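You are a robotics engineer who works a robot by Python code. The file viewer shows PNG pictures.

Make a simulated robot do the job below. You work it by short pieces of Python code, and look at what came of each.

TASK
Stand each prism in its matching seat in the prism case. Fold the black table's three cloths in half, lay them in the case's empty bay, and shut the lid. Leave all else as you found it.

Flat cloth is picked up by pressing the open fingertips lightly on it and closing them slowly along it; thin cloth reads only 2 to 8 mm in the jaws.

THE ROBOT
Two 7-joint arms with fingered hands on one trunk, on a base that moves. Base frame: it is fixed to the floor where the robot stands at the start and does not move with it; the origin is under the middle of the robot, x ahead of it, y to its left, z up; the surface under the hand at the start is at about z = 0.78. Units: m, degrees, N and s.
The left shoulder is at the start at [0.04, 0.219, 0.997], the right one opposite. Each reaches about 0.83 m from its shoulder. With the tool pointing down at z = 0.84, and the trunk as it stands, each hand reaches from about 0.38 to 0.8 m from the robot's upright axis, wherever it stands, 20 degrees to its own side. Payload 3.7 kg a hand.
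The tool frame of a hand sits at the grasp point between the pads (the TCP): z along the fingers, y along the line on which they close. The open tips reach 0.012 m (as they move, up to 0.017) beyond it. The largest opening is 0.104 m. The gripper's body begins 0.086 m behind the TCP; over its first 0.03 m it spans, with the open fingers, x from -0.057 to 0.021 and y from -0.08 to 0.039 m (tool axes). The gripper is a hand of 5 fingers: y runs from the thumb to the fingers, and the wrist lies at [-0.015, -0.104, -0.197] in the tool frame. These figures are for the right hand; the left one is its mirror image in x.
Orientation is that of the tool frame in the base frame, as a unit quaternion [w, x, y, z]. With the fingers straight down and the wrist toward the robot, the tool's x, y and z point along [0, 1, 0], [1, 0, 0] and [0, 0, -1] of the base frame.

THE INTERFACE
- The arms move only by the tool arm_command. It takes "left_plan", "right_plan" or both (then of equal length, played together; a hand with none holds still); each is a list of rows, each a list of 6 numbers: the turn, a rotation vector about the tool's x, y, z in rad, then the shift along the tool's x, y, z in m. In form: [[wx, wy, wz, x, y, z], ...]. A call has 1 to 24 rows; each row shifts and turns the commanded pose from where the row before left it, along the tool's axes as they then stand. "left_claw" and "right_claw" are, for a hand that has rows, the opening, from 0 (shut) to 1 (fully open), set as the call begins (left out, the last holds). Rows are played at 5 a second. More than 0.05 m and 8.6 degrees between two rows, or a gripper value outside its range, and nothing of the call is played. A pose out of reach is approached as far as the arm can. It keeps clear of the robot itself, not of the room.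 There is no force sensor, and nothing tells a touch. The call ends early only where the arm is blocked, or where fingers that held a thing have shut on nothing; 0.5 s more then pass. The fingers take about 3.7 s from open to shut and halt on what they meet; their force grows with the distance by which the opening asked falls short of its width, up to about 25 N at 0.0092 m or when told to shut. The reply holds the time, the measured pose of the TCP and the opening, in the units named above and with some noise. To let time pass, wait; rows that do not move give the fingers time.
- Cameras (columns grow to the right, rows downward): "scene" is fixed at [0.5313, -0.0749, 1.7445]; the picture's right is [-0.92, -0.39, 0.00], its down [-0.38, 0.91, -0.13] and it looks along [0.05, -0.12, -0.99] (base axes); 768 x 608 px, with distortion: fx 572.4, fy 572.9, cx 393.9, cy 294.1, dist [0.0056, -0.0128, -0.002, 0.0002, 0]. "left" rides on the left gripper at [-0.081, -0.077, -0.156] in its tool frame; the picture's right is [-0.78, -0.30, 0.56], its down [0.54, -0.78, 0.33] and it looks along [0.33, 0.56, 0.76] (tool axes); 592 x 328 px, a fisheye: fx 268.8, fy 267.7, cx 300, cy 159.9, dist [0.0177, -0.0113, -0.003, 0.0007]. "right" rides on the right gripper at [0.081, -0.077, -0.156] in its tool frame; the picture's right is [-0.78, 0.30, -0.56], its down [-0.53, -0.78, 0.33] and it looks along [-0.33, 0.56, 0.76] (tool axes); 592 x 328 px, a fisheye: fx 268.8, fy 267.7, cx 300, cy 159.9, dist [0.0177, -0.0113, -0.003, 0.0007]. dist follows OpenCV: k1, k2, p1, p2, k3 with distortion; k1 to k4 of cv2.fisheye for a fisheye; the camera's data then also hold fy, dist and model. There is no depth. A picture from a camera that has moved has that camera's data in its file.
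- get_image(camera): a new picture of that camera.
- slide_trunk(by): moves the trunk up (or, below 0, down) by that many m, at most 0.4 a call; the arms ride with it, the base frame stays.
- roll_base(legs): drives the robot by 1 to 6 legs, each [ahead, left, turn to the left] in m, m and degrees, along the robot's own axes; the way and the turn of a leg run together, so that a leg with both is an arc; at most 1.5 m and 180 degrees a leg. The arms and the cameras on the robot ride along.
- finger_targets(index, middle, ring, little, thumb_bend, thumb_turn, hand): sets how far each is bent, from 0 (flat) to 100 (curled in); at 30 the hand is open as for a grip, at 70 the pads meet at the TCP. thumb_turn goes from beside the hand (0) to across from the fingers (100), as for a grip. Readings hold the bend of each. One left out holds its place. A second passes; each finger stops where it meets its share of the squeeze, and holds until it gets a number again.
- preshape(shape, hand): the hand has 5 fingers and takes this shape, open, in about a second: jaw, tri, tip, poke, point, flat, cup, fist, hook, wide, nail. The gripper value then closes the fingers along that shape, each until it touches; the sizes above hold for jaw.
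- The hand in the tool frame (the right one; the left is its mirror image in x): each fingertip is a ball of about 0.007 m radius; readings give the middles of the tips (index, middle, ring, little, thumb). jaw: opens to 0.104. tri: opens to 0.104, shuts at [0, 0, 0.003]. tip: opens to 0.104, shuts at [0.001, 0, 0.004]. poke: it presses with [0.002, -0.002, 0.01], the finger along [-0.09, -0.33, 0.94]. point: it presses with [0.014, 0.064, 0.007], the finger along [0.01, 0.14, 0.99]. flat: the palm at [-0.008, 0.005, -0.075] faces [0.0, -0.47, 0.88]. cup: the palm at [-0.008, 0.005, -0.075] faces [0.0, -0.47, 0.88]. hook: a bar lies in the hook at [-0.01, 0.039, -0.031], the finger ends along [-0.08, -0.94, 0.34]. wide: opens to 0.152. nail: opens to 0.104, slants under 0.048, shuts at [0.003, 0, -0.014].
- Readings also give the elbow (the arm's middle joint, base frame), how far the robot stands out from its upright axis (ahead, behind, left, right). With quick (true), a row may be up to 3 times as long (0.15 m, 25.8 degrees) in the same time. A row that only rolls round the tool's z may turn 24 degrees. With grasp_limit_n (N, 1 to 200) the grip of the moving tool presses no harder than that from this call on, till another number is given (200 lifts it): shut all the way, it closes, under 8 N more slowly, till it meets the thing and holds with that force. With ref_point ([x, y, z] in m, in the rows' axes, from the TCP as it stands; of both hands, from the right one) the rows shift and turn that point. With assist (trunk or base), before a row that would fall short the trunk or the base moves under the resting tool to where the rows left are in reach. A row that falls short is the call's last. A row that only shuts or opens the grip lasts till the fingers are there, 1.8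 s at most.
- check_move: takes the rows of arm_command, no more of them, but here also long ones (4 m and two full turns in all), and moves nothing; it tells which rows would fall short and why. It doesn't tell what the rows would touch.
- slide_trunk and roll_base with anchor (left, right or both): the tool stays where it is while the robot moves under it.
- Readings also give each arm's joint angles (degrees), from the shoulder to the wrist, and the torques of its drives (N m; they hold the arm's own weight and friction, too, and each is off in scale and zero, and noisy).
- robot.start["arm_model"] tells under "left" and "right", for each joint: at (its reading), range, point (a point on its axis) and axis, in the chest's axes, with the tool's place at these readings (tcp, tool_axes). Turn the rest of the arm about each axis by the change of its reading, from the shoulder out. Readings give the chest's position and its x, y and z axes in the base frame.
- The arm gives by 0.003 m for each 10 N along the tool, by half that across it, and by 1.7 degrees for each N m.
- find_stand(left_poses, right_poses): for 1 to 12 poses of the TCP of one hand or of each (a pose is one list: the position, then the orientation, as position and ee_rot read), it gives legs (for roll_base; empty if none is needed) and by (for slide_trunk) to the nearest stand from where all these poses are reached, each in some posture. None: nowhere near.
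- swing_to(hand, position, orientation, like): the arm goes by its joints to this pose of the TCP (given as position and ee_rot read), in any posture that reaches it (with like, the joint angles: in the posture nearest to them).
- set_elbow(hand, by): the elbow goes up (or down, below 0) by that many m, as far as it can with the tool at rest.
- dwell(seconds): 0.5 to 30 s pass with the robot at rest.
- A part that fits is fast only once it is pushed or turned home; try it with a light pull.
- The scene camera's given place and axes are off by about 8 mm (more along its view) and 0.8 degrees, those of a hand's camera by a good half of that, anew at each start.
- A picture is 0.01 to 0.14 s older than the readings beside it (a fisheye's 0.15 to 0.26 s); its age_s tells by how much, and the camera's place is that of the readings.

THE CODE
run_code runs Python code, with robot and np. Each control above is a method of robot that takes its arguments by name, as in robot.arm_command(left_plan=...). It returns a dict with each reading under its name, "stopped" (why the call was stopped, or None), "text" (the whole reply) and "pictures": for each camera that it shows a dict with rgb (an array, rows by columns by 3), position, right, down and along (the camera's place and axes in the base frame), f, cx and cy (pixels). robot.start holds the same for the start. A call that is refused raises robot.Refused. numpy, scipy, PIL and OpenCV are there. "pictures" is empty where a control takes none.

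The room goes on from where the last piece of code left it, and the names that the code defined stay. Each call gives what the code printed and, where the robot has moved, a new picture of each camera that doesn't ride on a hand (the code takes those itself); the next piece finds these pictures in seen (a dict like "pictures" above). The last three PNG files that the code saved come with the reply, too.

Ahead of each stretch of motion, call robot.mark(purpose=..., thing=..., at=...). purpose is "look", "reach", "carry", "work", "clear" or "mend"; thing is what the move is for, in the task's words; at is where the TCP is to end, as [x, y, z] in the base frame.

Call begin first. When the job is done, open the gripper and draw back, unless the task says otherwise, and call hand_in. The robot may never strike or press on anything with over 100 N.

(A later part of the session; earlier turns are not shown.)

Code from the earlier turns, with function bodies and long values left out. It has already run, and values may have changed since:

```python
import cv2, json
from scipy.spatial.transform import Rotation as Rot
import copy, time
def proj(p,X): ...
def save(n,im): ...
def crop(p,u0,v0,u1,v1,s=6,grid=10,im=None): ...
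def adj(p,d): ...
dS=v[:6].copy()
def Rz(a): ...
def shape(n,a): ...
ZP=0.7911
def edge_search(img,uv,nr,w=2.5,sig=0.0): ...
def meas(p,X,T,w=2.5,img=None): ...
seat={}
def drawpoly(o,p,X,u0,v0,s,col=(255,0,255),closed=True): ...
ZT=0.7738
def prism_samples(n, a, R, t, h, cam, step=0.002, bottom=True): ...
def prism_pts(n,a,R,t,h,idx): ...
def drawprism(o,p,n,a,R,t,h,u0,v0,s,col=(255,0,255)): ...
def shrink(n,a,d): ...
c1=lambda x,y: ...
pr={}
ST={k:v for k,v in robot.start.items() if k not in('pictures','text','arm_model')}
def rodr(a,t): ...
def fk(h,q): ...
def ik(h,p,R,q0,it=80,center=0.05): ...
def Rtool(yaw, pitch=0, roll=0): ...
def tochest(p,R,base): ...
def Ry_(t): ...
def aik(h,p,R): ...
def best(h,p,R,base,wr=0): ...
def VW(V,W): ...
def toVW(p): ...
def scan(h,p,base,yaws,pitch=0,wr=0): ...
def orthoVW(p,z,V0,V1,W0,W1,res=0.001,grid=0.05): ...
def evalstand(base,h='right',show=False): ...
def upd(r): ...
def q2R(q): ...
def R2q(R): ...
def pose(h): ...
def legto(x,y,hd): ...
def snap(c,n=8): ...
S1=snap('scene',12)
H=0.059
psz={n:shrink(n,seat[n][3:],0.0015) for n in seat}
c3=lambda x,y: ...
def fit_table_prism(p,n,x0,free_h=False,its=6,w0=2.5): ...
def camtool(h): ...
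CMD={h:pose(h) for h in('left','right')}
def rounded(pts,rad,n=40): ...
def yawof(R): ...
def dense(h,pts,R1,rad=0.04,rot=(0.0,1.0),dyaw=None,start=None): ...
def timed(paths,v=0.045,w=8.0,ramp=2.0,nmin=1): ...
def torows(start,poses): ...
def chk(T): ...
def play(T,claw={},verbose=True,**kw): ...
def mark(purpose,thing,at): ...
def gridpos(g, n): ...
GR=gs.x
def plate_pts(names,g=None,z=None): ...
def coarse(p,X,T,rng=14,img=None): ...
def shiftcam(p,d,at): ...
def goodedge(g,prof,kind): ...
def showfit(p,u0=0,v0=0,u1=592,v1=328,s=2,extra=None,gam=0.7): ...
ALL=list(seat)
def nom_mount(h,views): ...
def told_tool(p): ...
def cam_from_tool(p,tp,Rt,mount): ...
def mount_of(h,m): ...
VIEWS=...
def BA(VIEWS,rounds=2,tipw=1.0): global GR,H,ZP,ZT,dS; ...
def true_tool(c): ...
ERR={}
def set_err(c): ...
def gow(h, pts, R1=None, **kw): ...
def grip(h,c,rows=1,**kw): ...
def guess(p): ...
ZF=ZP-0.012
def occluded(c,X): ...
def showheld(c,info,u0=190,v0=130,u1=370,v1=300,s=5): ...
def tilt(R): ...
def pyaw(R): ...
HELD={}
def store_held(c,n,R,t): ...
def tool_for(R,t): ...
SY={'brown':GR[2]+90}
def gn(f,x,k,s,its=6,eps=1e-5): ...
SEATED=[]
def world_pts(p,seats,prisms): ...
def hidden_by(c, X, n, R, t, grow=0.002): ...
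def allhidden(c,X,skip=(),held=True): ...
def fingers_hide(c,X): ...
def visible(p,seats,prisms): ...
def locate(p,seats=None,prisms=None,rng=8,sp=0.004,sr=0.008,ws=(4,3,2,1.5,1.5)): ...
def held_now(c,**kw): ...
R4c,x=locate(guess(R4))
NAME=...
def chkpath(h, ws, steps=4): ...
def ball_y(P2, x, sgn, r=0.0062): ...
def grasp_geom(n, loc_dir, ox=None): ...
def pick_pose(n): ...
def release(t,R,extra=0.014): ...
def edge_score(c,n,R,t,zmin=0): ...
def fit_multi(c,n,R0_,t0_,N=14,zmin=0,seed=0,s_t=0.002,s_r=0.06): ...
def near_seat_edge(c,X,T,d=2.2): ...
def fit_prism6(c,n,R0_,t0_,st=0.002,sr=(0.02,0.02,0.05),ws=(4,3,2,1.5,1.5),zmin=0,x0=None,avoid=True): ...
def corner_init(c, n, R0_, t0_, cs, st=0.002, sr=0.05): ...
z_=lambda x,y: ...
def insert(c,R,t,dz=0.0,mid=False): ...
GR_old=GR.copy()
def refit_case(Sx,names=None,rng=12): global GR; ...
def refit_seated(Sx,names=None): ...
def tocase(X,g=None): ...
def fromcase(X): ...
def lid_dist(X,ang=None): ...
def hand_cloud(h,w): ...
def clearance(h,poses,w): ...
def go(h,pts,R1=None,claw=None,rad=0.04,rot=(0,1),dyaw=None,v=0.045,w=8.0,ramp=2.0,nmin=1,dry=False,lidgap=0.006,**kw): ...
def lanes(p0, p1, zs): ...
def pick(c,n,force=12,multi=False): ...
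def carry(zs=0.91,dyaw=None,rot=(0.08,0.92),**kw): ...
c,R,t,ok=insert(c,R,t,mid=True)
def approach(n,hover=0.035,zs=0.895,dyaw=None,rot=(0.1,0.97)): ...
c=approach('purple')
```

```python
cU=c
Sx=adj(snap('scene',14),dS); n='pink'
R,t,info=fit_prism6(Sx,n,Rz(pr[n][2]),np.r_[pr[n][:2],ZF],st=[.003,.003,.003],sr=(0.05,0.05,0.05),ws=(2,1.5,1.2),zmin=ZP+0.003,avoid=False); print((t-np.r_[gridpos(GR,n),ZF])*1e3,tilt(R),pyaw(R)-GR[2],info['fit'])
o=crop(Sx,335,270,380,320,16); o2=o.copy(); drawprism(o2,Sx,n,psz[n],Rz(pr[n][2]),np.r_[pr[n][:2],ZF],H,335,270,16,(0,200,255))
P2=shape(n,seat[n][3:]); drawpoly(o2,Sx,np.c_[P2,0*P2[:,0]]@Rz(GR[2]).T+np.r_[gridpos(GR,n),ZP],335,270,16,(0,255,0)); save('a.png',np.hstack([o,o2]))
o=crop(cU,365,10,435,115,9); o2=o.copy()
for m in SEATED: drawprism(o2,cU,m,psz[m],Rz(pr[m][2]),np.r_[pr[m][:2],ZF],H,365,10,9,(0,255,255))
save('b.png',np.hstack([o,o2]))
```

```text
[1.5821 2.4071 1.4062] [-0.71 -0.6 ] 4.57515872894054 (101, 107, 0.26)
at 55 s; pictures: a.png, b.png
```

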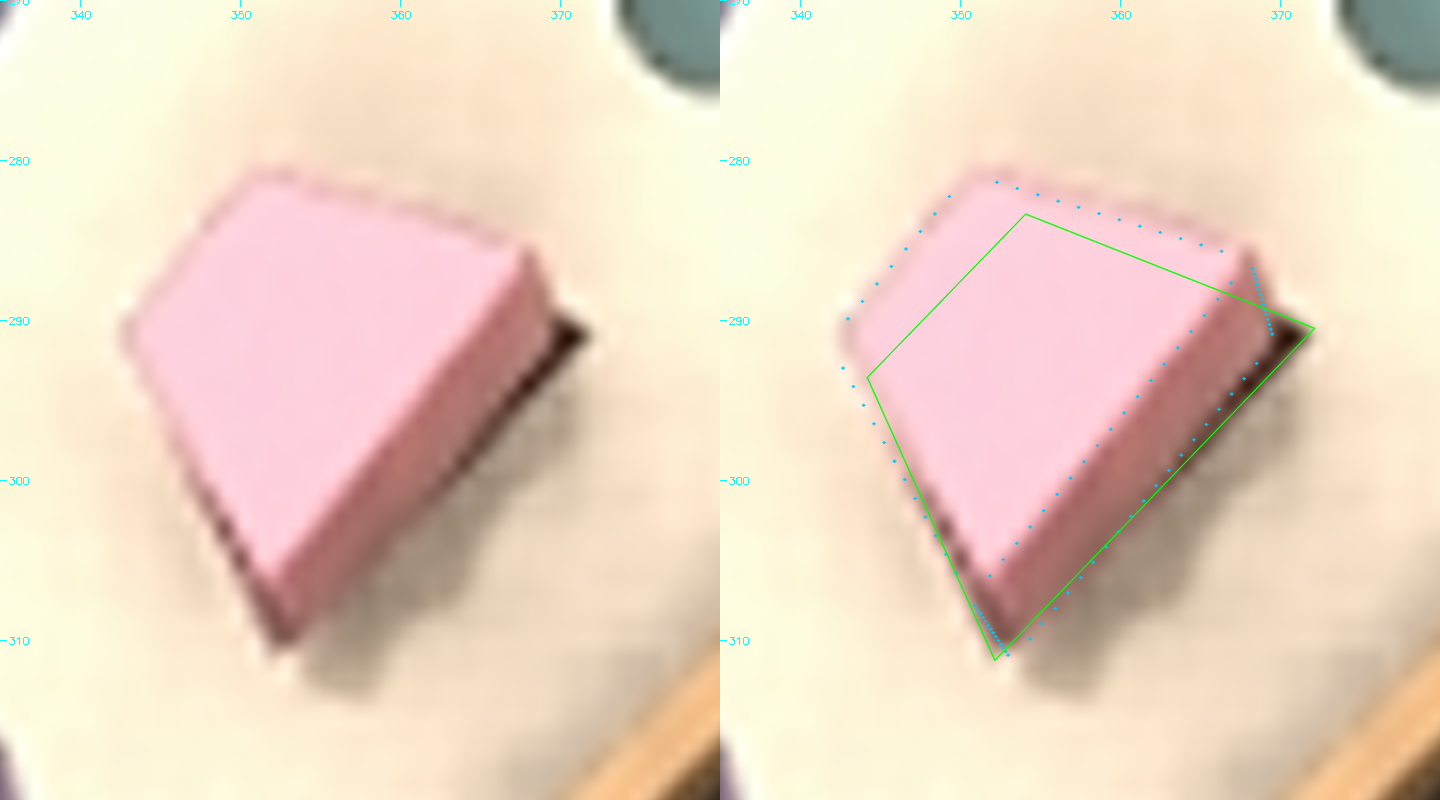

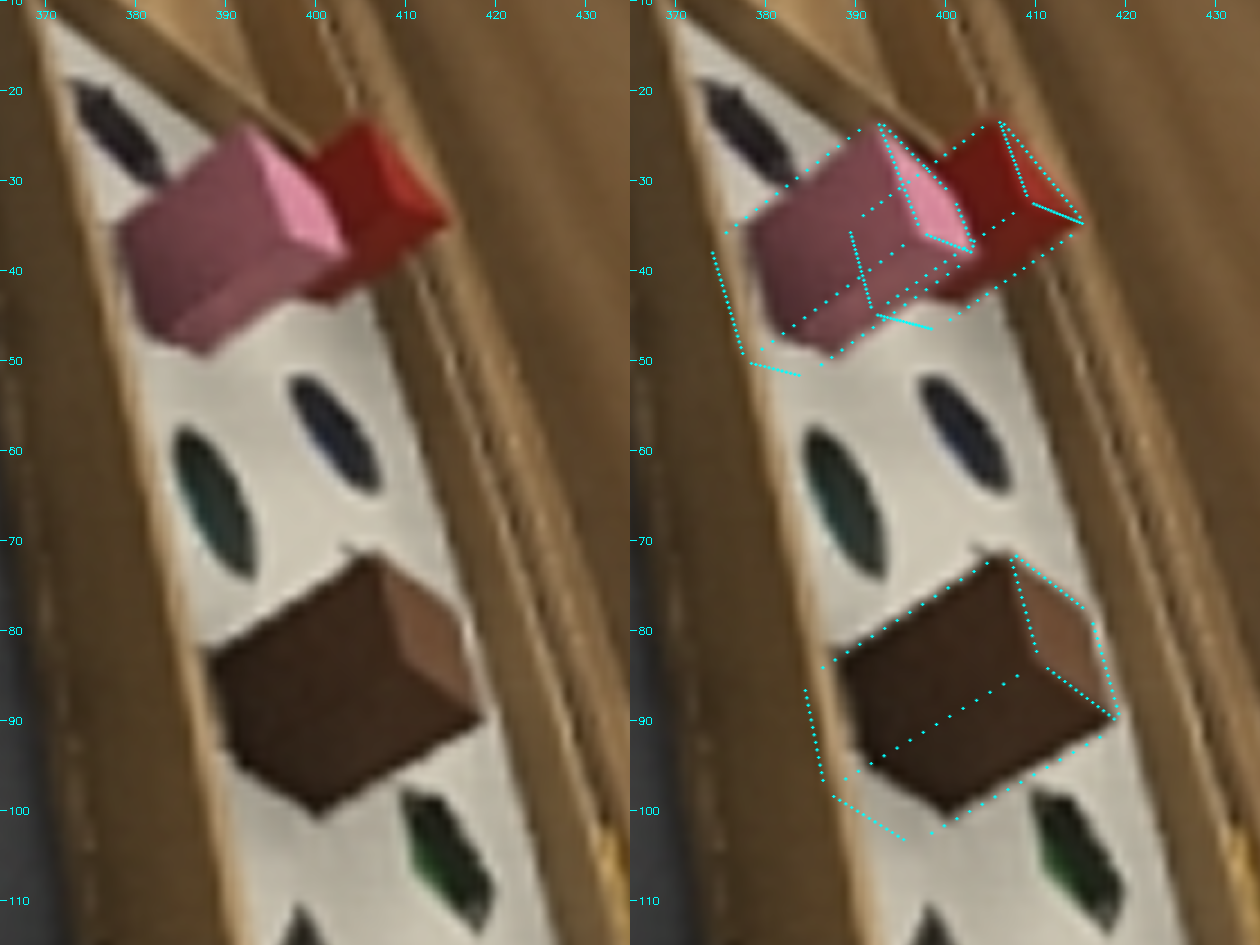

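```python
n='purple'; pr['pink'][:2]=gridpos(GR,'pink')+[0.0008,0.0008]
c,R,t,info=pick(cU,n)
assert np.abs(tilt(R)).max()<4 and ST['right_opening']>0.028 and info['fit'][0]>0.75*info['fit'][1]
c,R,t,info=carry()
```

```text
local [0.2 0. ] -0.0 (126, 160, 0.37)
lid clearance mm 364 at 4
right rows 5 at [ 0.2166 -0.4711  0.8217] off mm [-1.   0.8 -0.4] deg [ 0.4 -0.1 -0.3] open 0.0493 t 56.3
opening 0.03 tips [[0.0086, 0.0214, 0.0037], [-0.0092, 0.0207, 0.0034], [-0.0006, -0.0247, 0.0034]] t 57.8
held in tool mm [ 0.5 -0.5 46.8] axis [ 0. -0.]
(633, 660, 716, 0.28)
err mm [-1.  -1.5 -3.5] deg [-0.04 -0.71 -0.33]
score 0.69 (129, 136, 0.27)
moved mm [ 0.4 -0.  -0.5] tilt [0.44 1.07] yaw 1.5
held in tool mm [ 1.7 -1.2 45.7] axis [0.6 1. ]
lid clearance mm 89 at 17
right rows 18 at [ 0.6634 -0.1014  0.8567] off mm [-0.9  0.2  1.9] deg [ 0.2 -0.2  0.1] open 0.0281 t 62.9
[-65.7, 139.2, 36.3, 88.5, 68.4, -58.9, 108.4] [0.4161, -0.2769, 1.2141] [[0.0071, 0.0215, 0.004], [-0.0076, 0.0173, 0.0038], [-0.0006, -0.024, 0.0028]]
(64, 72, 105, 0.29)
err mm [-1.3  2.7 -3.5] deg [ 0.43 -1.48  0.44]
shift mm [1.2 1.8 0. ] deg [2.1 0.5 6.6] (133, 138, 0.36) tilt [-0.13 -2.66]
to seat mm [ 1.   8.  12.1] yaw 7.4 [0.2 0.4 0.7]
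at 63 s; pictures: scene, a.png, b.png, c.png
```

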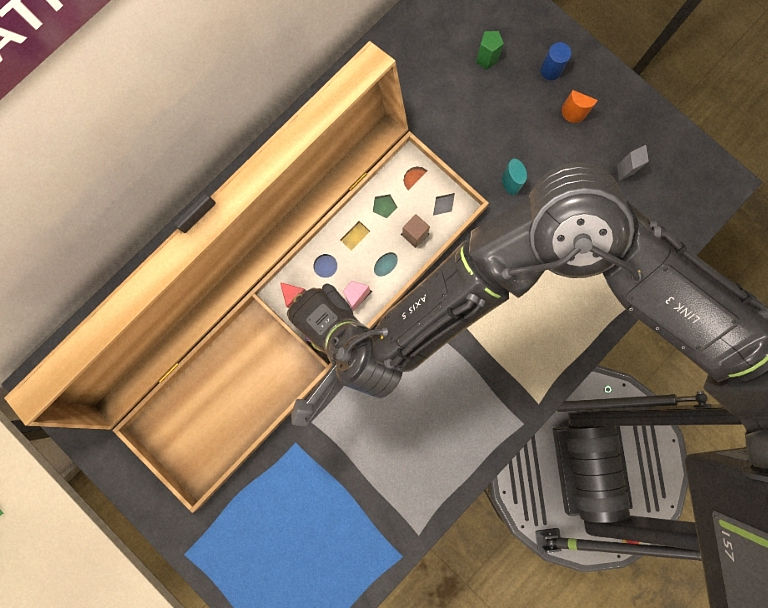

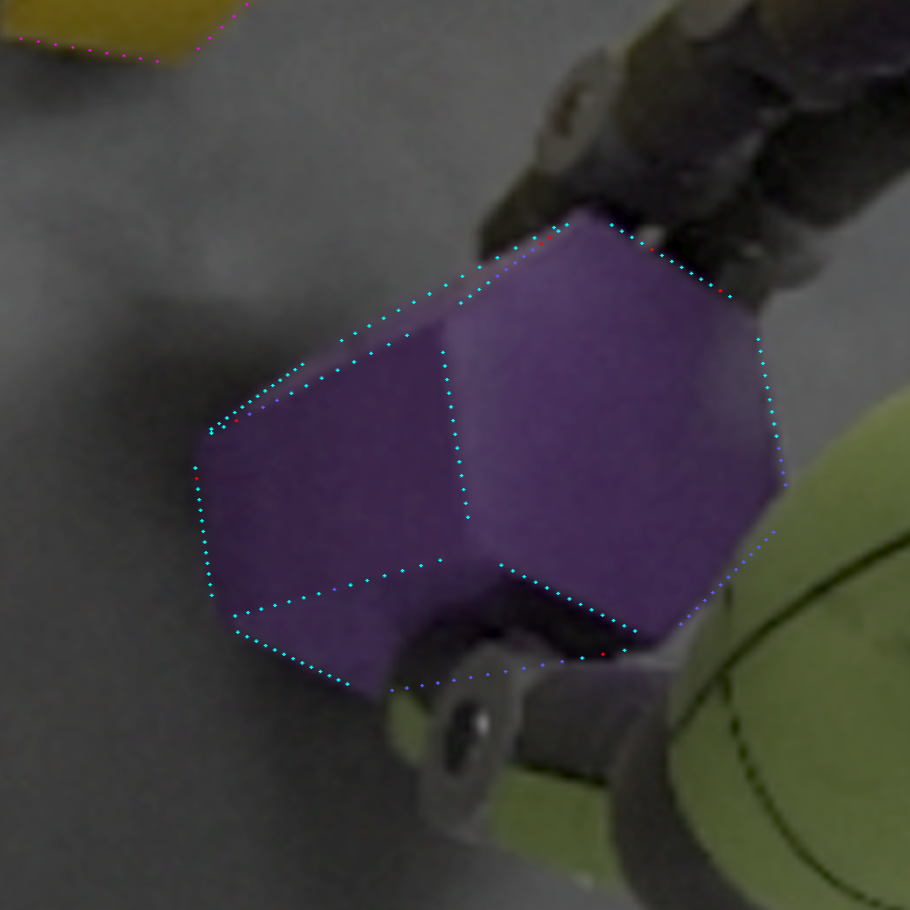

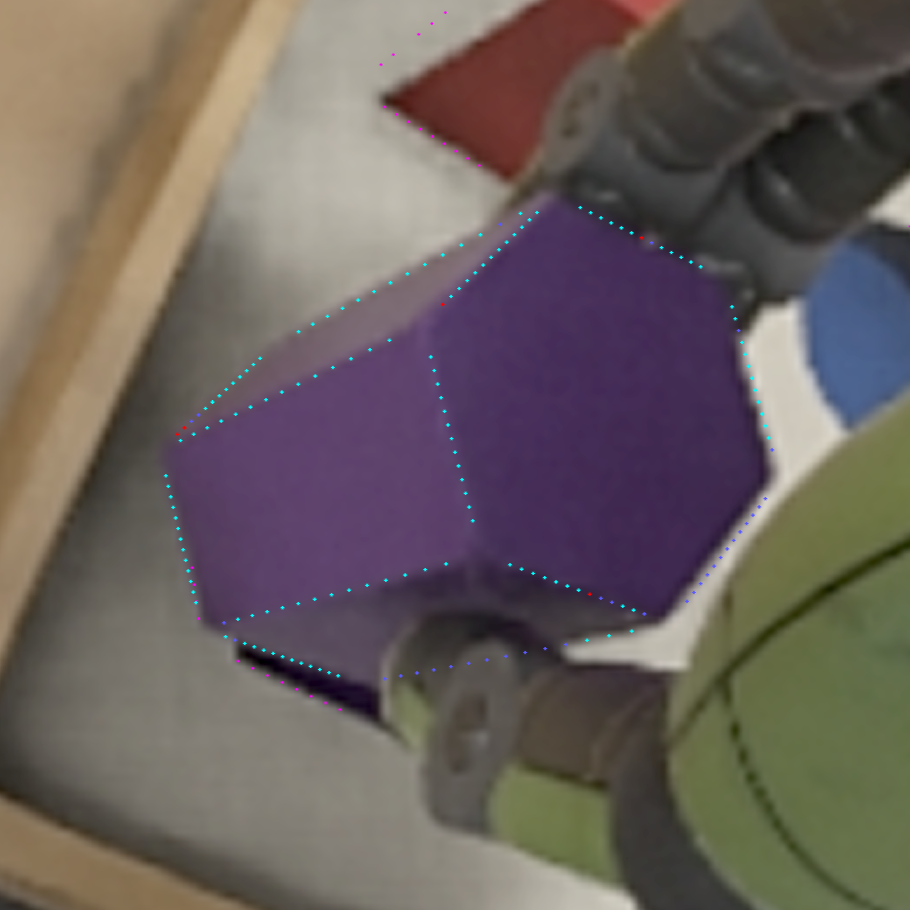

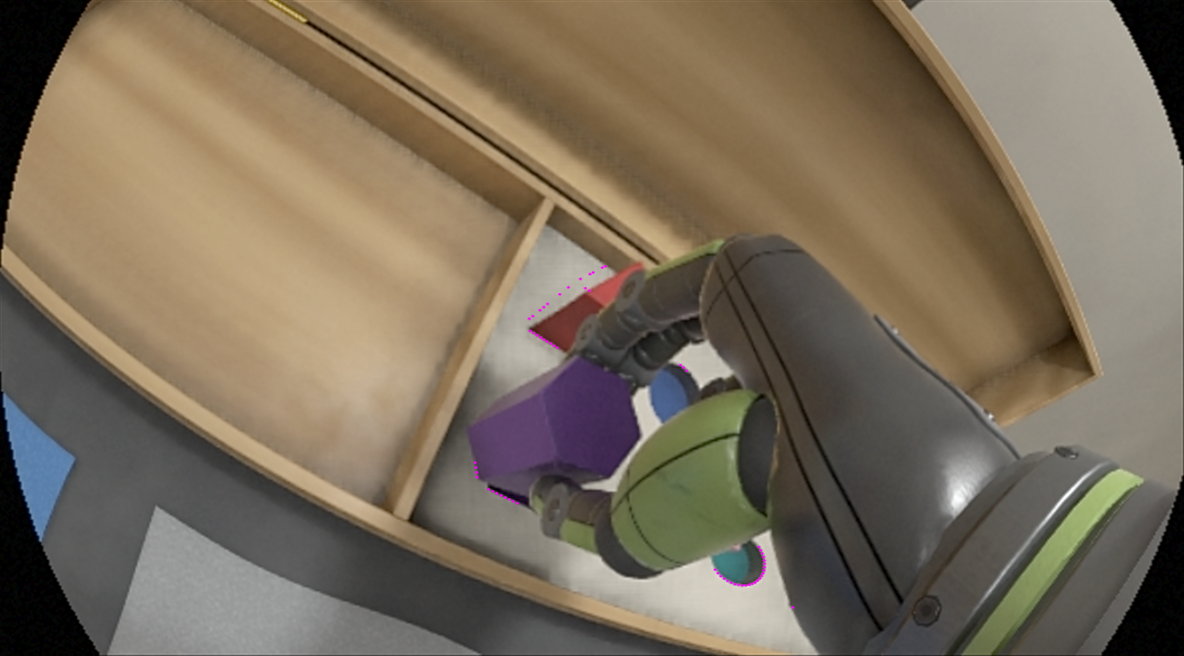

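```python
cH=c
CP=np.array([-0.0565,0.128,-0.3385,0.355,0.007,0.046,0.006,0.8115,0.8115]) # a0,a1,b0,b1,t,bd,td,zr,zd
def case_edges(cp,g=None):
    g=GR if g is None else g; a0,a1,b0,b1,t,bd,td,zr,zd=cp; E=[]
    def seg(A,B,n): A=np.array(A);B=np.array(B); E.append((A+(B-A)*np.linspace(0,1,n)[:,None],np.tile((B-A)/np.linalg.norm(B-A),(n,1))))
    for a in(a0,a0+t,a1-t):
        seg([a,-0.325,zr],[a,0.035,zr],60); seg([a,0.057,zr],[a,0.34,zr],48)
    for b in(b0,b0+t,b1,b1-t): seg([-0.044,b,zr],[0.115,b,zr],28)
    for b in(bd-td/2,bd+td/2): seg([-0.044,b,zd],[0.115,b,zd],28)
    seg([a1-t,-0.32,ZP],[a1-t,0.035,ZP],50)
    X=np.vstack([e[0] for e in E]); T=np.vstack([e[1] for e in E]); return X@Rz(g[2]).T+[g[0],g[1],0],T@Rz(g[2]).T
vs=[(VIEWS[3]['c'],GR_old),(R4c,GR_old),(adj(S1,dS),GR_old),(VIEWS[1]['c'],GR_old),(VIEWS[4]['c'],GR_old)]
for w in(2.5,1.5,1.2):
    ob=[]
    for cc,g in vs:
        X,T=case_edges(CP,g); m,nr,gg,prof=meas(cc,X,T,w); ob.append((m,nr,(gg>5)&~occluded(cc,X)&~fingers_hide(cc,X)))
    f=lambda cp:np.concatenate([((proj(cc,case_edges(cp,g)[0][ok])-m[ok])*nr[ok]).sum(1) for (cc,g),(m,nr,ok) in zip(vs,ob)])
    CP,_=gn(f,CP,len(f(CP)),w/3)
print(CP,np.median(np.abs(f(CP))))
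_wp=world_pts if '_wp' not in globals() else _wp
def world_pts(p,seats,prisms):
    X,T,k=_wp(p,seats,prisms); A,B=case_edges(CP); return np.vstack([X,A]),np.vstack([T,B]),np.r_[k,np.full(len(A),2)]
def goodedge(g,prof,kind):
    lum=prof.mean(2); hi=np.maximum(lum[:,0],lum[:,-1]); lo=np.minimum(lum[:,0],lum[:,-1])
    return np.where(kind==0,(g>10)&(hi>70)&(hi>1.25*lo),g>np.where(kind==2,4,3))
print(pr['red'],gridpos(GR,'red'))
ERR['right']=(np.zeros(3),np.eye(3))
c,x=locate(guess(cH),rng=12); print(x,c['fit']); set_err(c); save('c.png',showfit(c))
R,t,info=held_now(c,sr=(0.05,0.05,0.15),st=0.003,ws=(4,3,2,1.5,1.2,1.2)); print('to seat mm',np.round((t-np.r_[gridpos(GR,n),ZP])*1e3,1),'yaw',round(pyaw(R)-SY[n],1),np.round(info['sd'][:3]*1e3,1))
save('b.png',showheld(c,info,210,150,340,280,7))
```

```text
[-0.056   0.1281 -0.3383  0.3546  0.0066  0.0454  0.0053  0.8112  0.811 ] 0.0983359344372485
[  0.7311  -0.1287 -23.2285] [ 0.7309 -0.1281]
[-0.0043  0.0031 -0.0042  0.002  -0.0193  0.0049] (253, 272, 312, 0.28)
err mm [-0.8  3.6 -3.7] deg [ 0.11 -1.11  0.28]
shift mm [1.3 1.8 0.1] deg [2.2 0.5 7.1] (135, 140, 0.34) tilt [ 0.29 -2.4 ]
to seat mm [ 1.2  8.7 11.9] yaw 7.7 [0.2 0.4 0.8]
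at 63 s; pictures: c.png, b.png
```

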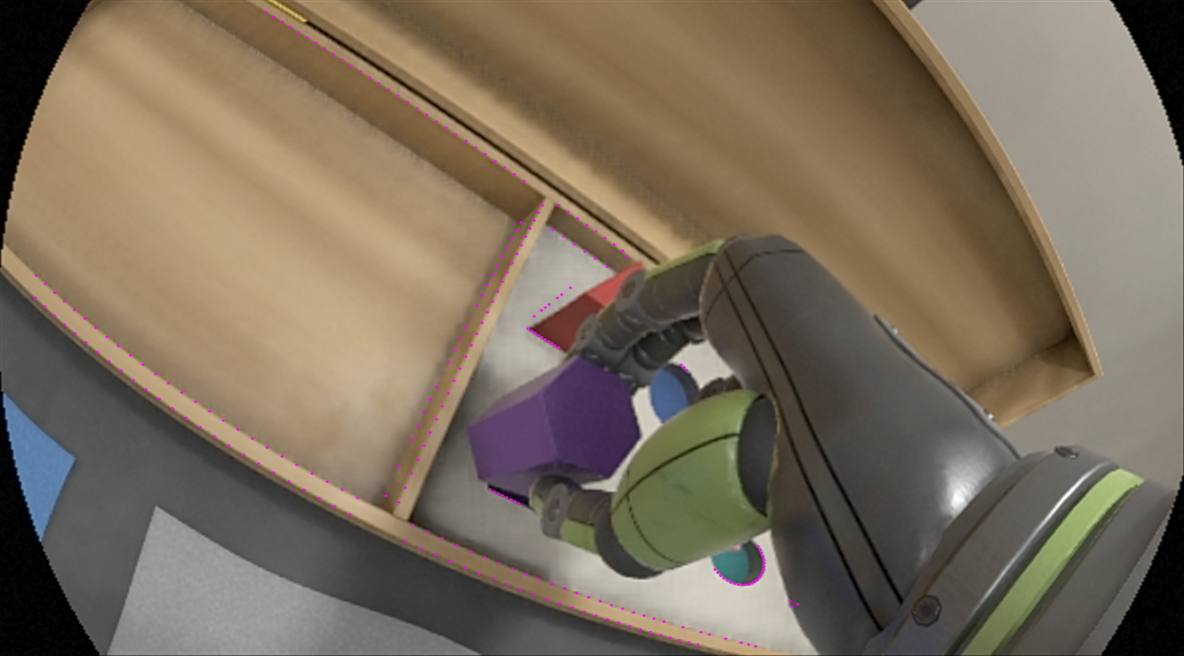

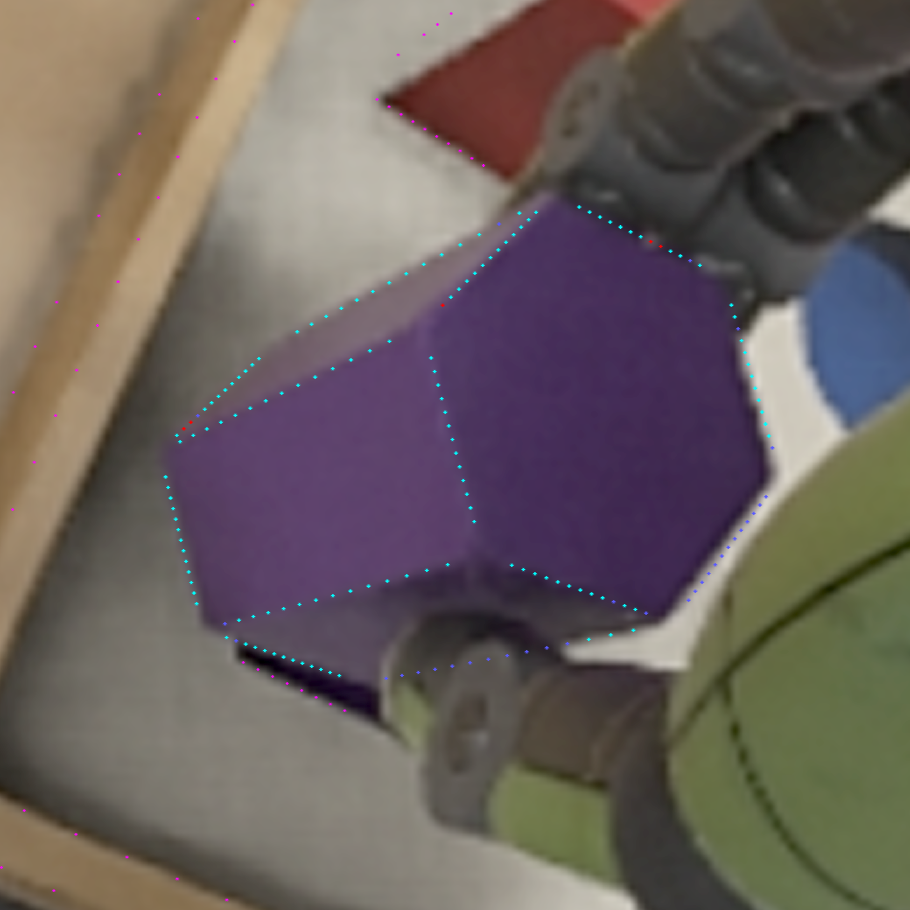

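```python
def cam_score(c):
    X,T,kind=visible(c,ALL,[n for n in ALL if n!=HELD.get('n')]); m,nr,g,prof=meas(c,X,T,1.5); e=((proj(c,X)-m)*nr).sum(1)
    return np.mean(np.minimum(g,15)/15*np.exp(-0.5*(e/0.45)**2))
def locate_multi(p0,N=12,seed=0,s=0.003):
    rs=np.random.RandomState(seed); out=[]
    for i in range(N):
        q=adj(p0,rs.randn(6)*([s]*3+[0.004]*3)*(i>0)); c,x=locate(q,rng=8 if i==0 else 0,ws=(4,3,2,1.5),sp=0.006,sr=0.012); out.append((cam_score(c),c))
    out.sort(key=lambda o:-o[0]); print('scores',np.round([o[0] for o in out],2))
    return locate(out[0][1],rng=0,ws=(1.5,1.2))[0]
ERR['right']=(np.zeros(3),np.eye(3))
t0=time.time(); c=locate_multi(guess(cH),16); print(c['fit'],time.time()-t0); set_err(c); save('c.png',showfit(c))
R,t,info=held_now(c,sr=(0.05,0.05,0.15),st=0.003,ws=(4,3,2,1.5,1.2,1.2)); print('to seat mm',np.round((t-np.r_[gridpos(GR,n),ZP])*1e3,1),'yaw',round(pyaw(R)-SY[n],1),np.round(info['sd'][:3]*1e3,1))
save('b.png',showheld(c,info,190,90,400,300,5))
```

```text
scores [0.67 0.67 0.67 0.56 0.55 0.52 0.48 0.48 0.47 0.45 0.43 0.35 0.29 0.28 0.26 0.25]
(255, 267, 313, 0.28) 3.573554039001465
err mm [-0.9  3.6 -4.2] deg [-0.05 -1.33  0.28]
shift mm [1.3 1.8 0.1] deg [2.2 0.6 7.1] (135, 140, 0.34) tilt [ 0.06 -2.24]
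to seat mm [ 1.3  8.6 11.3] yaw 7.7 [0.2 0.4 0.8]
at 63 s; pictures: c.png, b.png
```

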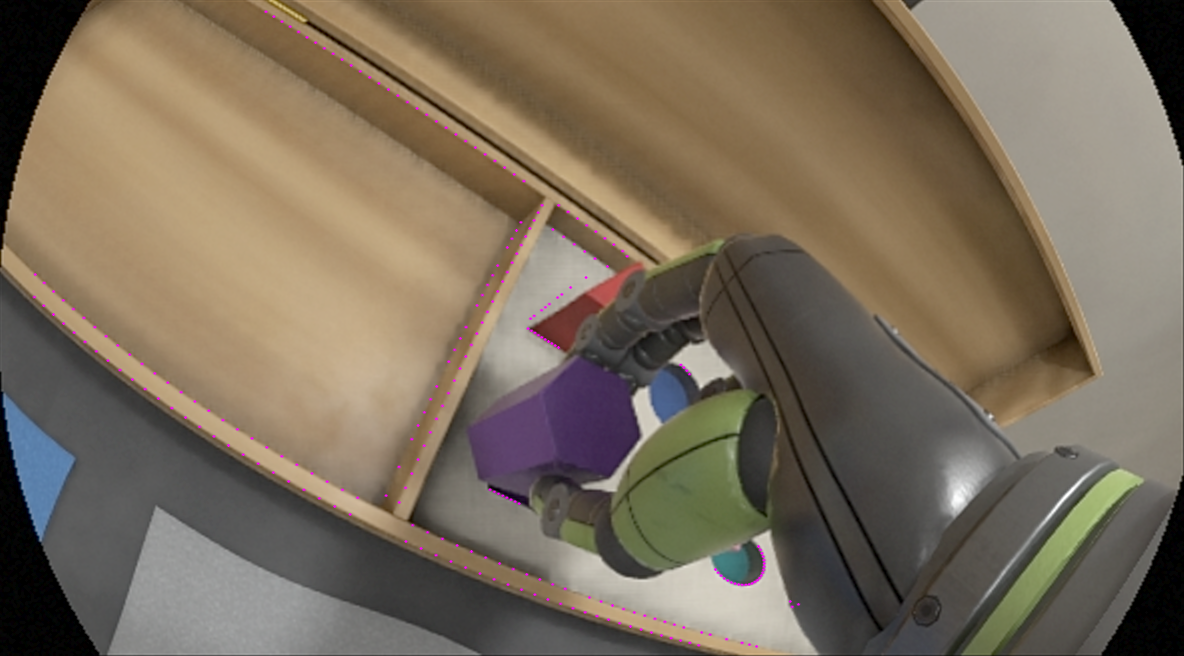

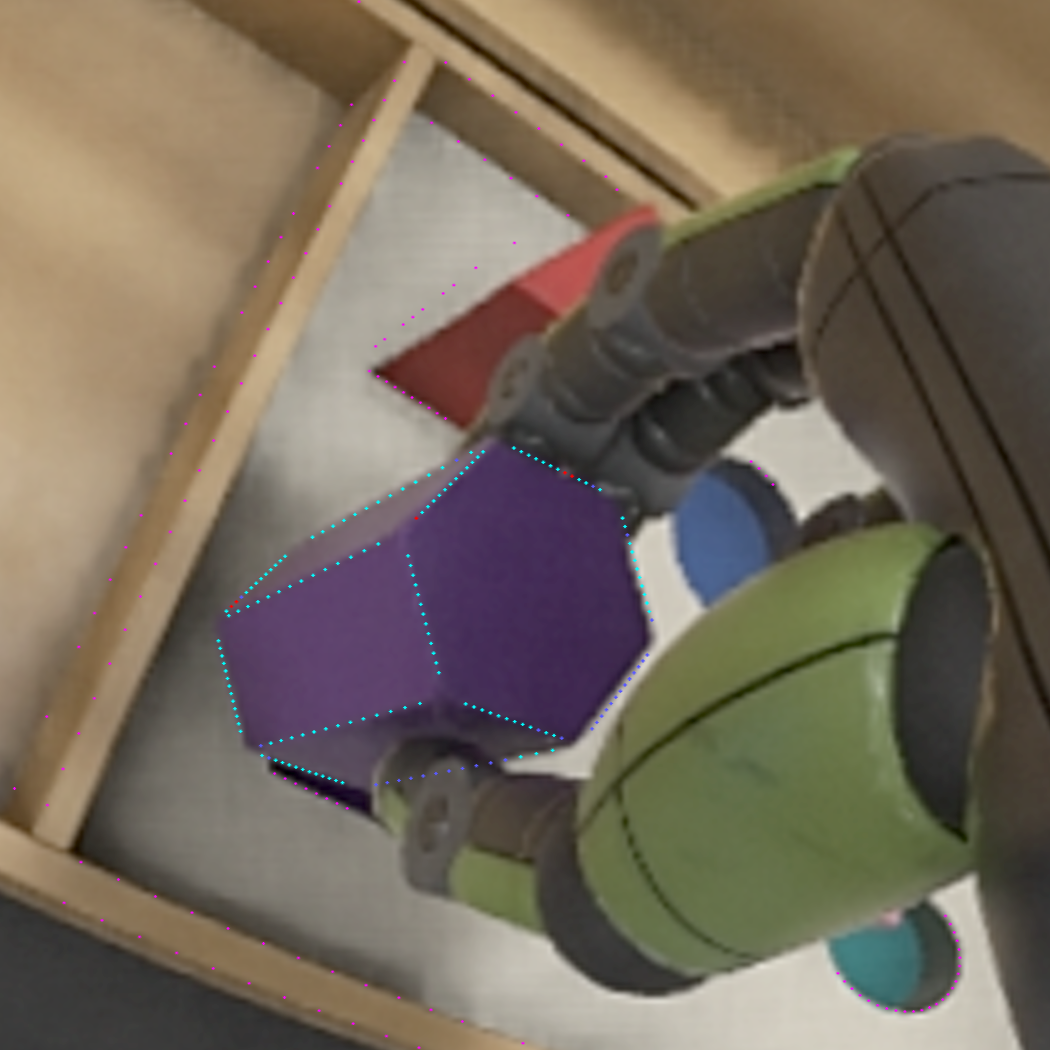

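```python
a0,a1,b0,b1,t_,bd,td,zr,zd=CP; y_=lambda x,y:(190+x/5,90+y/5)
P2=shape('red',seat['red'][3:]); 
XY=[(fromcase([a1-t_,bd+td/2,zr]),y_(413,44)),(fromcase([a1-t_,bd-td/2,zr]),y_(438,62)),(fromcase([a1-t_,bd-td/2,ZP]),y_(415,108)),(fromcase([a0+t_,bd+td/2,zr]),y_(35,835)),(fromcase([a0+t_,bd-td/2,zr]),y_(76,851)),
 (Rz(GR[2])@np.r_[P2[1],0]+np.r_[gridpos(GR,'red'),ZP],y_(369,372)),(np.r_[gridpos(GR,'blue'),ZP],y_(737,535)),(np.r_[gridpos(GR,'teal'),ZP],y_(890,950))]
g0=guess(cH); ERR['right']=(np.zeros(3),np.eye(3)); g0=guess(cH)
f=lambda x:np.r_[np.concatenate([proj(adj(g0,x),X)-uv for X,uv in XY]),x[:3]/0.02,x[3:]/0.03]
x,_=gn(f,np.zeros(6),0,1); print(x,np.round(f(x)[:16],1))
c,x=locate(adj(g0,x),rng=0,ws=(2,1.5,1.2),sp=0.01,sr=0.02); print(x,c['fit'],cam_score(c)); set_err(c)
R,t,info=held_now(c,sr=(0.05,0.05,0.15),st=0.003,ws=(4,3,2,1.5,1.2,1.2)); print('to seat mm',np.round((t-np.r_[gridpos(GR,n),ZP])*1e3,1),'yaw',round(pyaw(R)-SY[n],1),np.round(info['sd'][:3]*1e3,1))
save('b.png',showheld(c,info,190,90,400,300,5))
Sx=adj(snap('scene',10),dS); Gk=GR.copy(); refit_case(Sx,['blue','yellow','green','orange','teal','grey'],rng=0)
```

```text
[0.0017 0.0106 0.0024 0.0011 0.0054 0.0055] [ 1.4  0.7  0.5 -0.  -2.9 -1.3  0.7 -0.1 -1.1 -0.3  0.6  0.6  0.6  1.8  0.2 -1.3]
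[-0.0006 -0.0022 -0.0028  0.0016 -0.0068 -0.002 ] (276, 284, 302, 0.22) 0.8380346223479839
err mm [ 1.6  9.  -0.6] deg [ 0.15 -0.08  0.2 ]
shift mm [1.3 1.8 0. ] deg [2.4 0.5 7. ] (135, 140, 0.34) tilt [ 1.31 -2.44]
to seat mm [ 2.9 14.2 15. ] yaw 7.6 [0.2 0.4 0.8]
case moved [-0.1  0. ] 0.01 VW [-0.1 -0. ] 317 0.1
at 63 s; pictures: b.png
```

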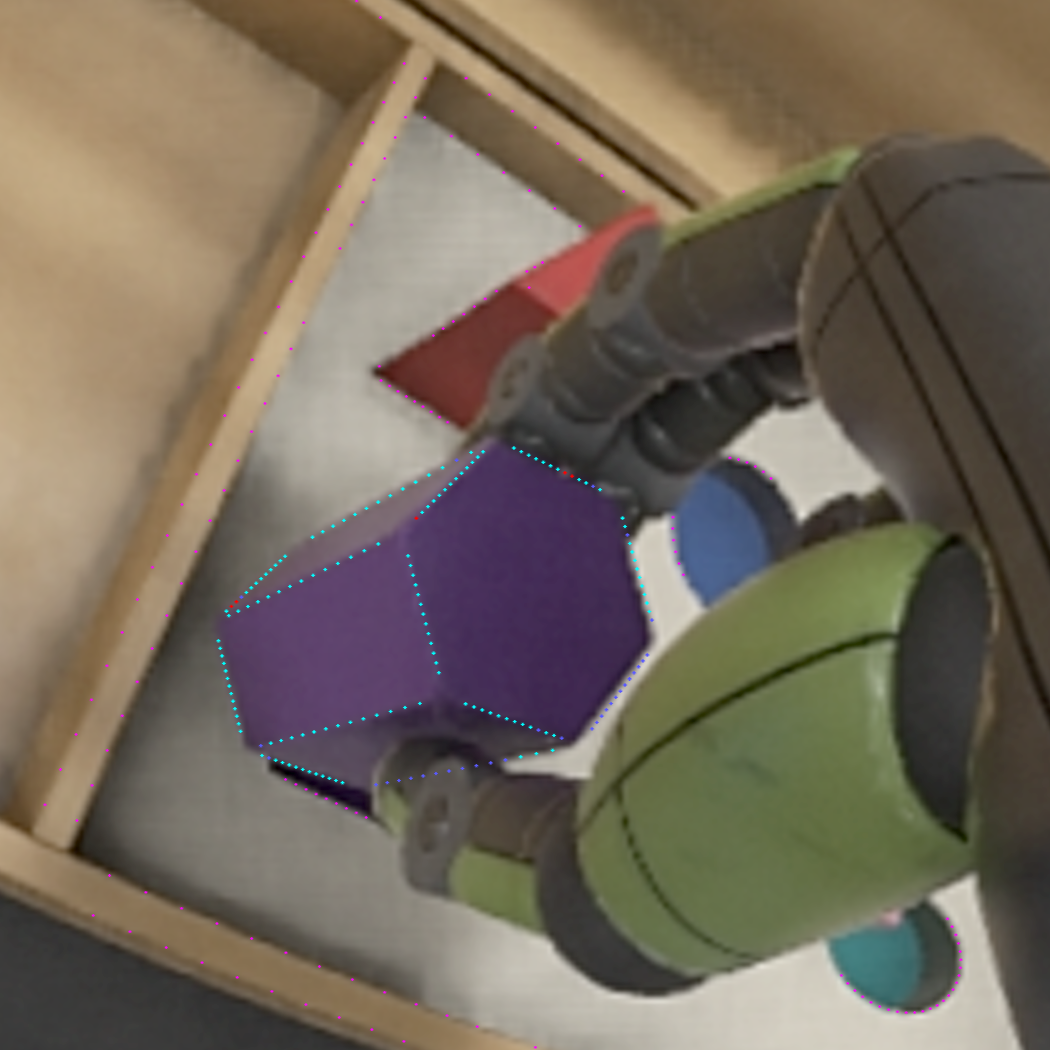

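```python
def coarse3(p,r=0.015,rz=0.009,step=0.0015):
    X,T,kind=visible(p,ALL,[n for n in ALL if n!=HELD.get('n')])
    if len(X)>500: k=np.random.RandomState(0).choice(len(X),500,replace=False); X,T=X[k],T[k]
    uv=proj(p,X); t=proj(p,X+T*1e-4)-uv; t/=np.linalg.norm(t,axis=1,keepdims=True)+1e-12; nr=np.c_[t[:,1],-t[:,0]]
    J=np.stack([(proj(p,X-d*1e-3)-uv)/1e-3 for d in np.eye(3)],-1)
    b=cv2.GaussianBlur(p['f32'],(0,0),1.1); gx=np.gradient(b,axis=1); gy=np.gradient(b,axis=0); Hh,Ww=b.shape[:2]
    g=np.arange(-r,r+1e-9,step); D=np.array(np.meshgrid(g,g,np.arange(-rz,rz+1e-9,step))).reshape(3,-1).T; sc=[]
    for Dk in np.array_split(D,12):
        q=uv[None]+np.einsum('nij,kj->kni',J,Dk); u=np.clip(np.round(q[...,0]).astype(int),0,Ww-1); w=np.clip(np.round(q[...,1]).astype(int),0,Hh-1)
        sc.append(np.sqrt(np.linalg.norm(gx[w,u]*nr[None,:,:1]+gy[w,u]*nr[None,:,1:],axis=2)).mean(1))
    sc=np.concatenate(sc); out=[]
    for i in np.argsort(-sc):
        if all(np.linalg.norm(D[i]-d)>0.004 for d in out): out.append(D[i])
        if len(out)==4: break
    return out
def see(n=8,p=None):
    p=snap('right',n) if p is None else p; g=guess(p); out=[]
    for d in [np.zeros(3)]+coarse3(g):
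        c,x=locate(adj(g,np.r_[d,0,0,0]),rng=0,ws=(3,2,1.5,1.2),sp=0.006,sr=0.008); out.append((cam_score(c),c))
    out.sort(key=lambda o:-o[0]); c=out[0][1]; c['score']=out[0][0]; print('cam scores',np.round([o[0] for o in out],2),c['fit']); set_err(c); return c
def report(c,R,t,info):
    n=HELD['n']; print('to seat mm',np.round((t-np.r_[gridpos(GR,n),ZP])*1e3,1),'yaw',round(pyaw(R)-SY[n],1),np.round(info['sd'][:3]*1e3,1))
    save('b.png',showheld(c,info,200,120,360,290,6)); save('c.png',showfit(c))
store_held(c,n,R,t); tp,Rt=tool_for(Rz(SY[n]),np.r_[gridpos(GR,n),ZP+0.006]); mark('carry',NAME[n],tp)
gow('right',[tp],Rt,v=0.012,w=4,ramp=1.5)
c=see(10); R,t,info=held_now(c,sr=(0.03,0.03,0.06),ws=(3,2,1.5,1.2,1.2)); report(c,R,t,info)
```

```text
held in tool mm [ 5.3 -1.9 45.6] axis [-1.2  2.6]
lid clearance mm 89 at 3
right rows 4 at [ 0.6596 -0.1132  0.8481] off mm [-0.2  0.4  2. ] deg [-0.2 -0.  -0.1] open 0.0275 t 63.9
cam scores [0.79 0.79 0.79 0.79 0.53] (305, 317, 328, 0.29)
err mm [ 2.2 10.3  1.3] deg [0.71 0.36 1.12]
shift mm [-1.1  1.5  1.4] deg [2.2 0.1 2. ] (103, 114, 0.33) tilt [ 0.59 -2.69]
to seat mm [-1.   4.9  9.4] yaw 2.9 [0.3 0.7 0.9]
at 64 s; pictures: scene, b.png, c.png
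```

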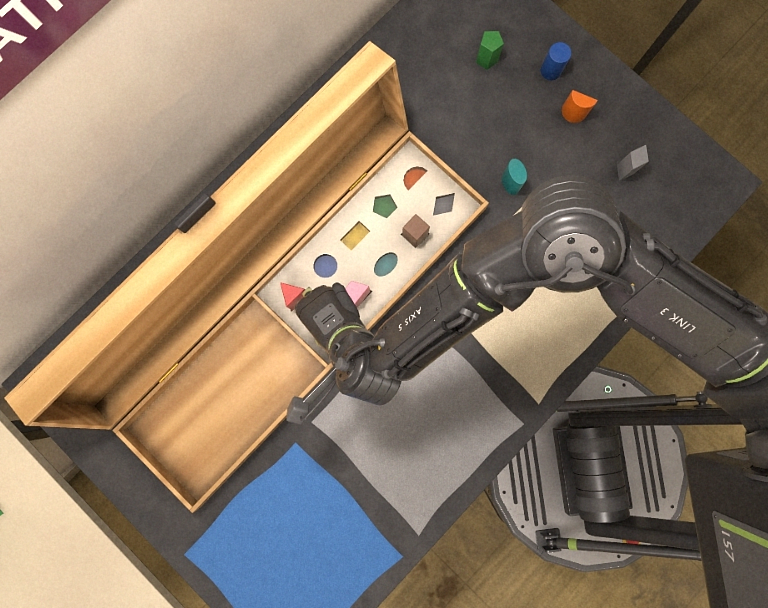

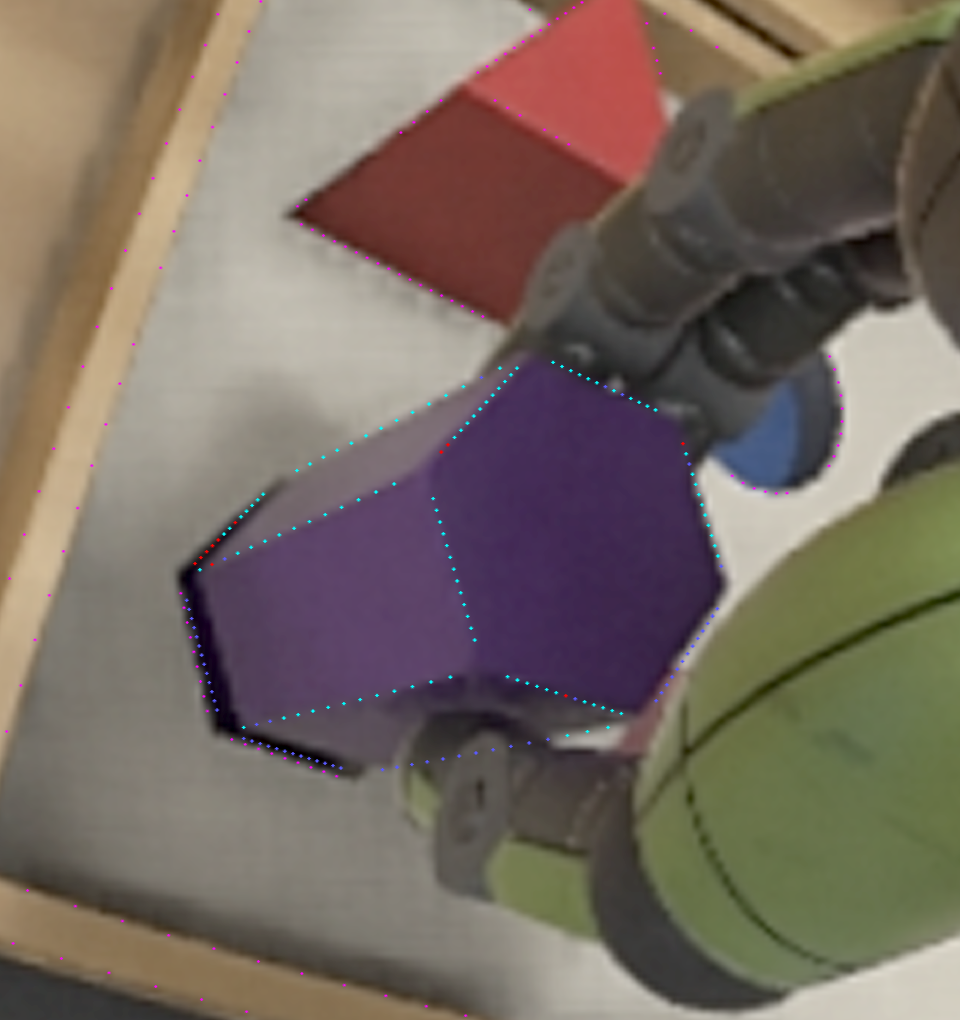

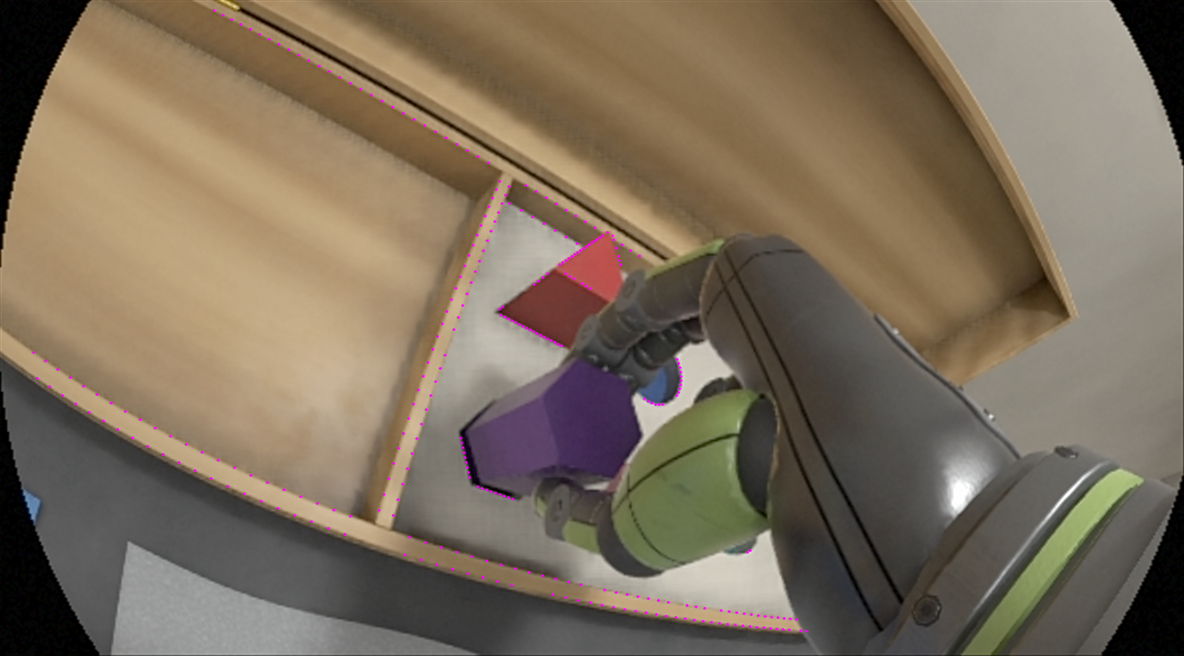

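```python
def first_edge(c,X,T,out,w):
    uv=proj(c,X); t=proj(c,X+T*1e-4)-uv; t/=np.linalg.norm(t,axis=1,keepdims=True); nr=np.c_[t[:,1],-t[:,0]]
    nr*=np.sign(((proj(c,X+out*1e-4)-uv)*nr).sum(1))[:,None]
    off,g,prof=edge_search(c['f32'],uv,nr,w+0.5); s=np.arange(-w-1,w+1.01,0.125); G_=np.linalg.norm(np.gradient(prof,0.125,axis=1),axis=2); off=np.zeros(len(X)); g=np.zeros(len(X))
    for i,gg in enumerate(G_):
        pk=[j for j in range(3,len(gg)-3) if gg[j]>=gg[j-1] and gg[j]>gg[j+1] and gg[j]>max(2.5,0.22*gg.max())]
        if pk: j=pk[0]; off[i]=s[j]+0.125*0.5*(gg[j-1]-gg[j+1])/min(gg[j-1]-2*gg[j]+gg[j+1],-1e-9); g[i]=gg[j]
    return uv+off[:,None]*nr,nr,g
def fit_prism6(c,n,R0_,t0_,st=0.002,sr=(0.02,0.02,0.05),ws=(4,3,2,1.5,1.5),zmin=0,x0=None,avoid=True):
    def ps(x):
        R=Rot.from_rotvec(x[3:]).as_matrix()@R0_; piv=np.array([0,0,H-0.016]); return R,t0_+R0_@piv+x[:3]-R@piv
    x=np.zeros(6) if x0 is None else x0; st=np.ones(3)*st
    for w in ws:
        g_=(n,psz[n],*ps(x),H); idx=prism_samples(*g_,c['position'],step=0.0012); X,T=prism_pts(*g_,idx); m,nr,g,prof=meas(c,X,T,w)
        b=idx[0]==1
        if b.any() and avoid: m[b],nr[b],g[b]=first_edge(c,X[b],T[b],np.array([0,0,-1.]),max(w,2))
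        ok=(g>1.5)&~occluded(c,X)&(X[:,2]>zmin)&~allhidden(c,X,skip=[n])
        if avoid: ok&=b|~near_seat_edge(c,X,T,w+1.0)
        f=lambda x:np.r_[((proj(c,prism_pts(n,psz[n],*ps(x),H,idx)[0][ok])-m[ok])*nr[ok]).sum(1),x[:3]/st*0.7,x[3:]/np.array(sr)*0.7]
        x,Cv=gn(f,x,ok.sum(),w/3)
    R,t=ps(x); X=prism_pts(n,psz[n],R,t,H,idx)[0]; e=((proj(c,X)-m)*nr).sum(1); inl=ok&(np.abs(e)<0.8)
    return R,t,dict(X=X,inl=inl,ok=ok,x=x,fit=(int(inl.sum()),int(ok.sum()),round(float(e[inl].std()),2)),sd=np.sqrt(np.diag(Cv)))
R,t,info=held_now(c,sr=(0.03,0.03,0.06),ws=(3,2,1.5,1.2,1.2)); report(c,R,t,info); print([ST['right_fingertips'][i] for i in(0,1,4)])
save('b.png',showheld(c,info,215,160,335,265,9))
```

```text
shift mm [-0.6 -0.2 -0.1] deg [-0.  -0.3  1.9] (136, 140, 0.34) tilt [ 0.13 -0.53]
to seat mm [-0.1  1.6  7.9] yaw 2.8 [0.2 0.4 0.7]
[[0.0071, 0.0215, 0.004], [-0.0076, 0.0173, 0.0038], [-0.001, -0.0244, 0.0031]]
at 64 s; pictures: c.png, b.png
```

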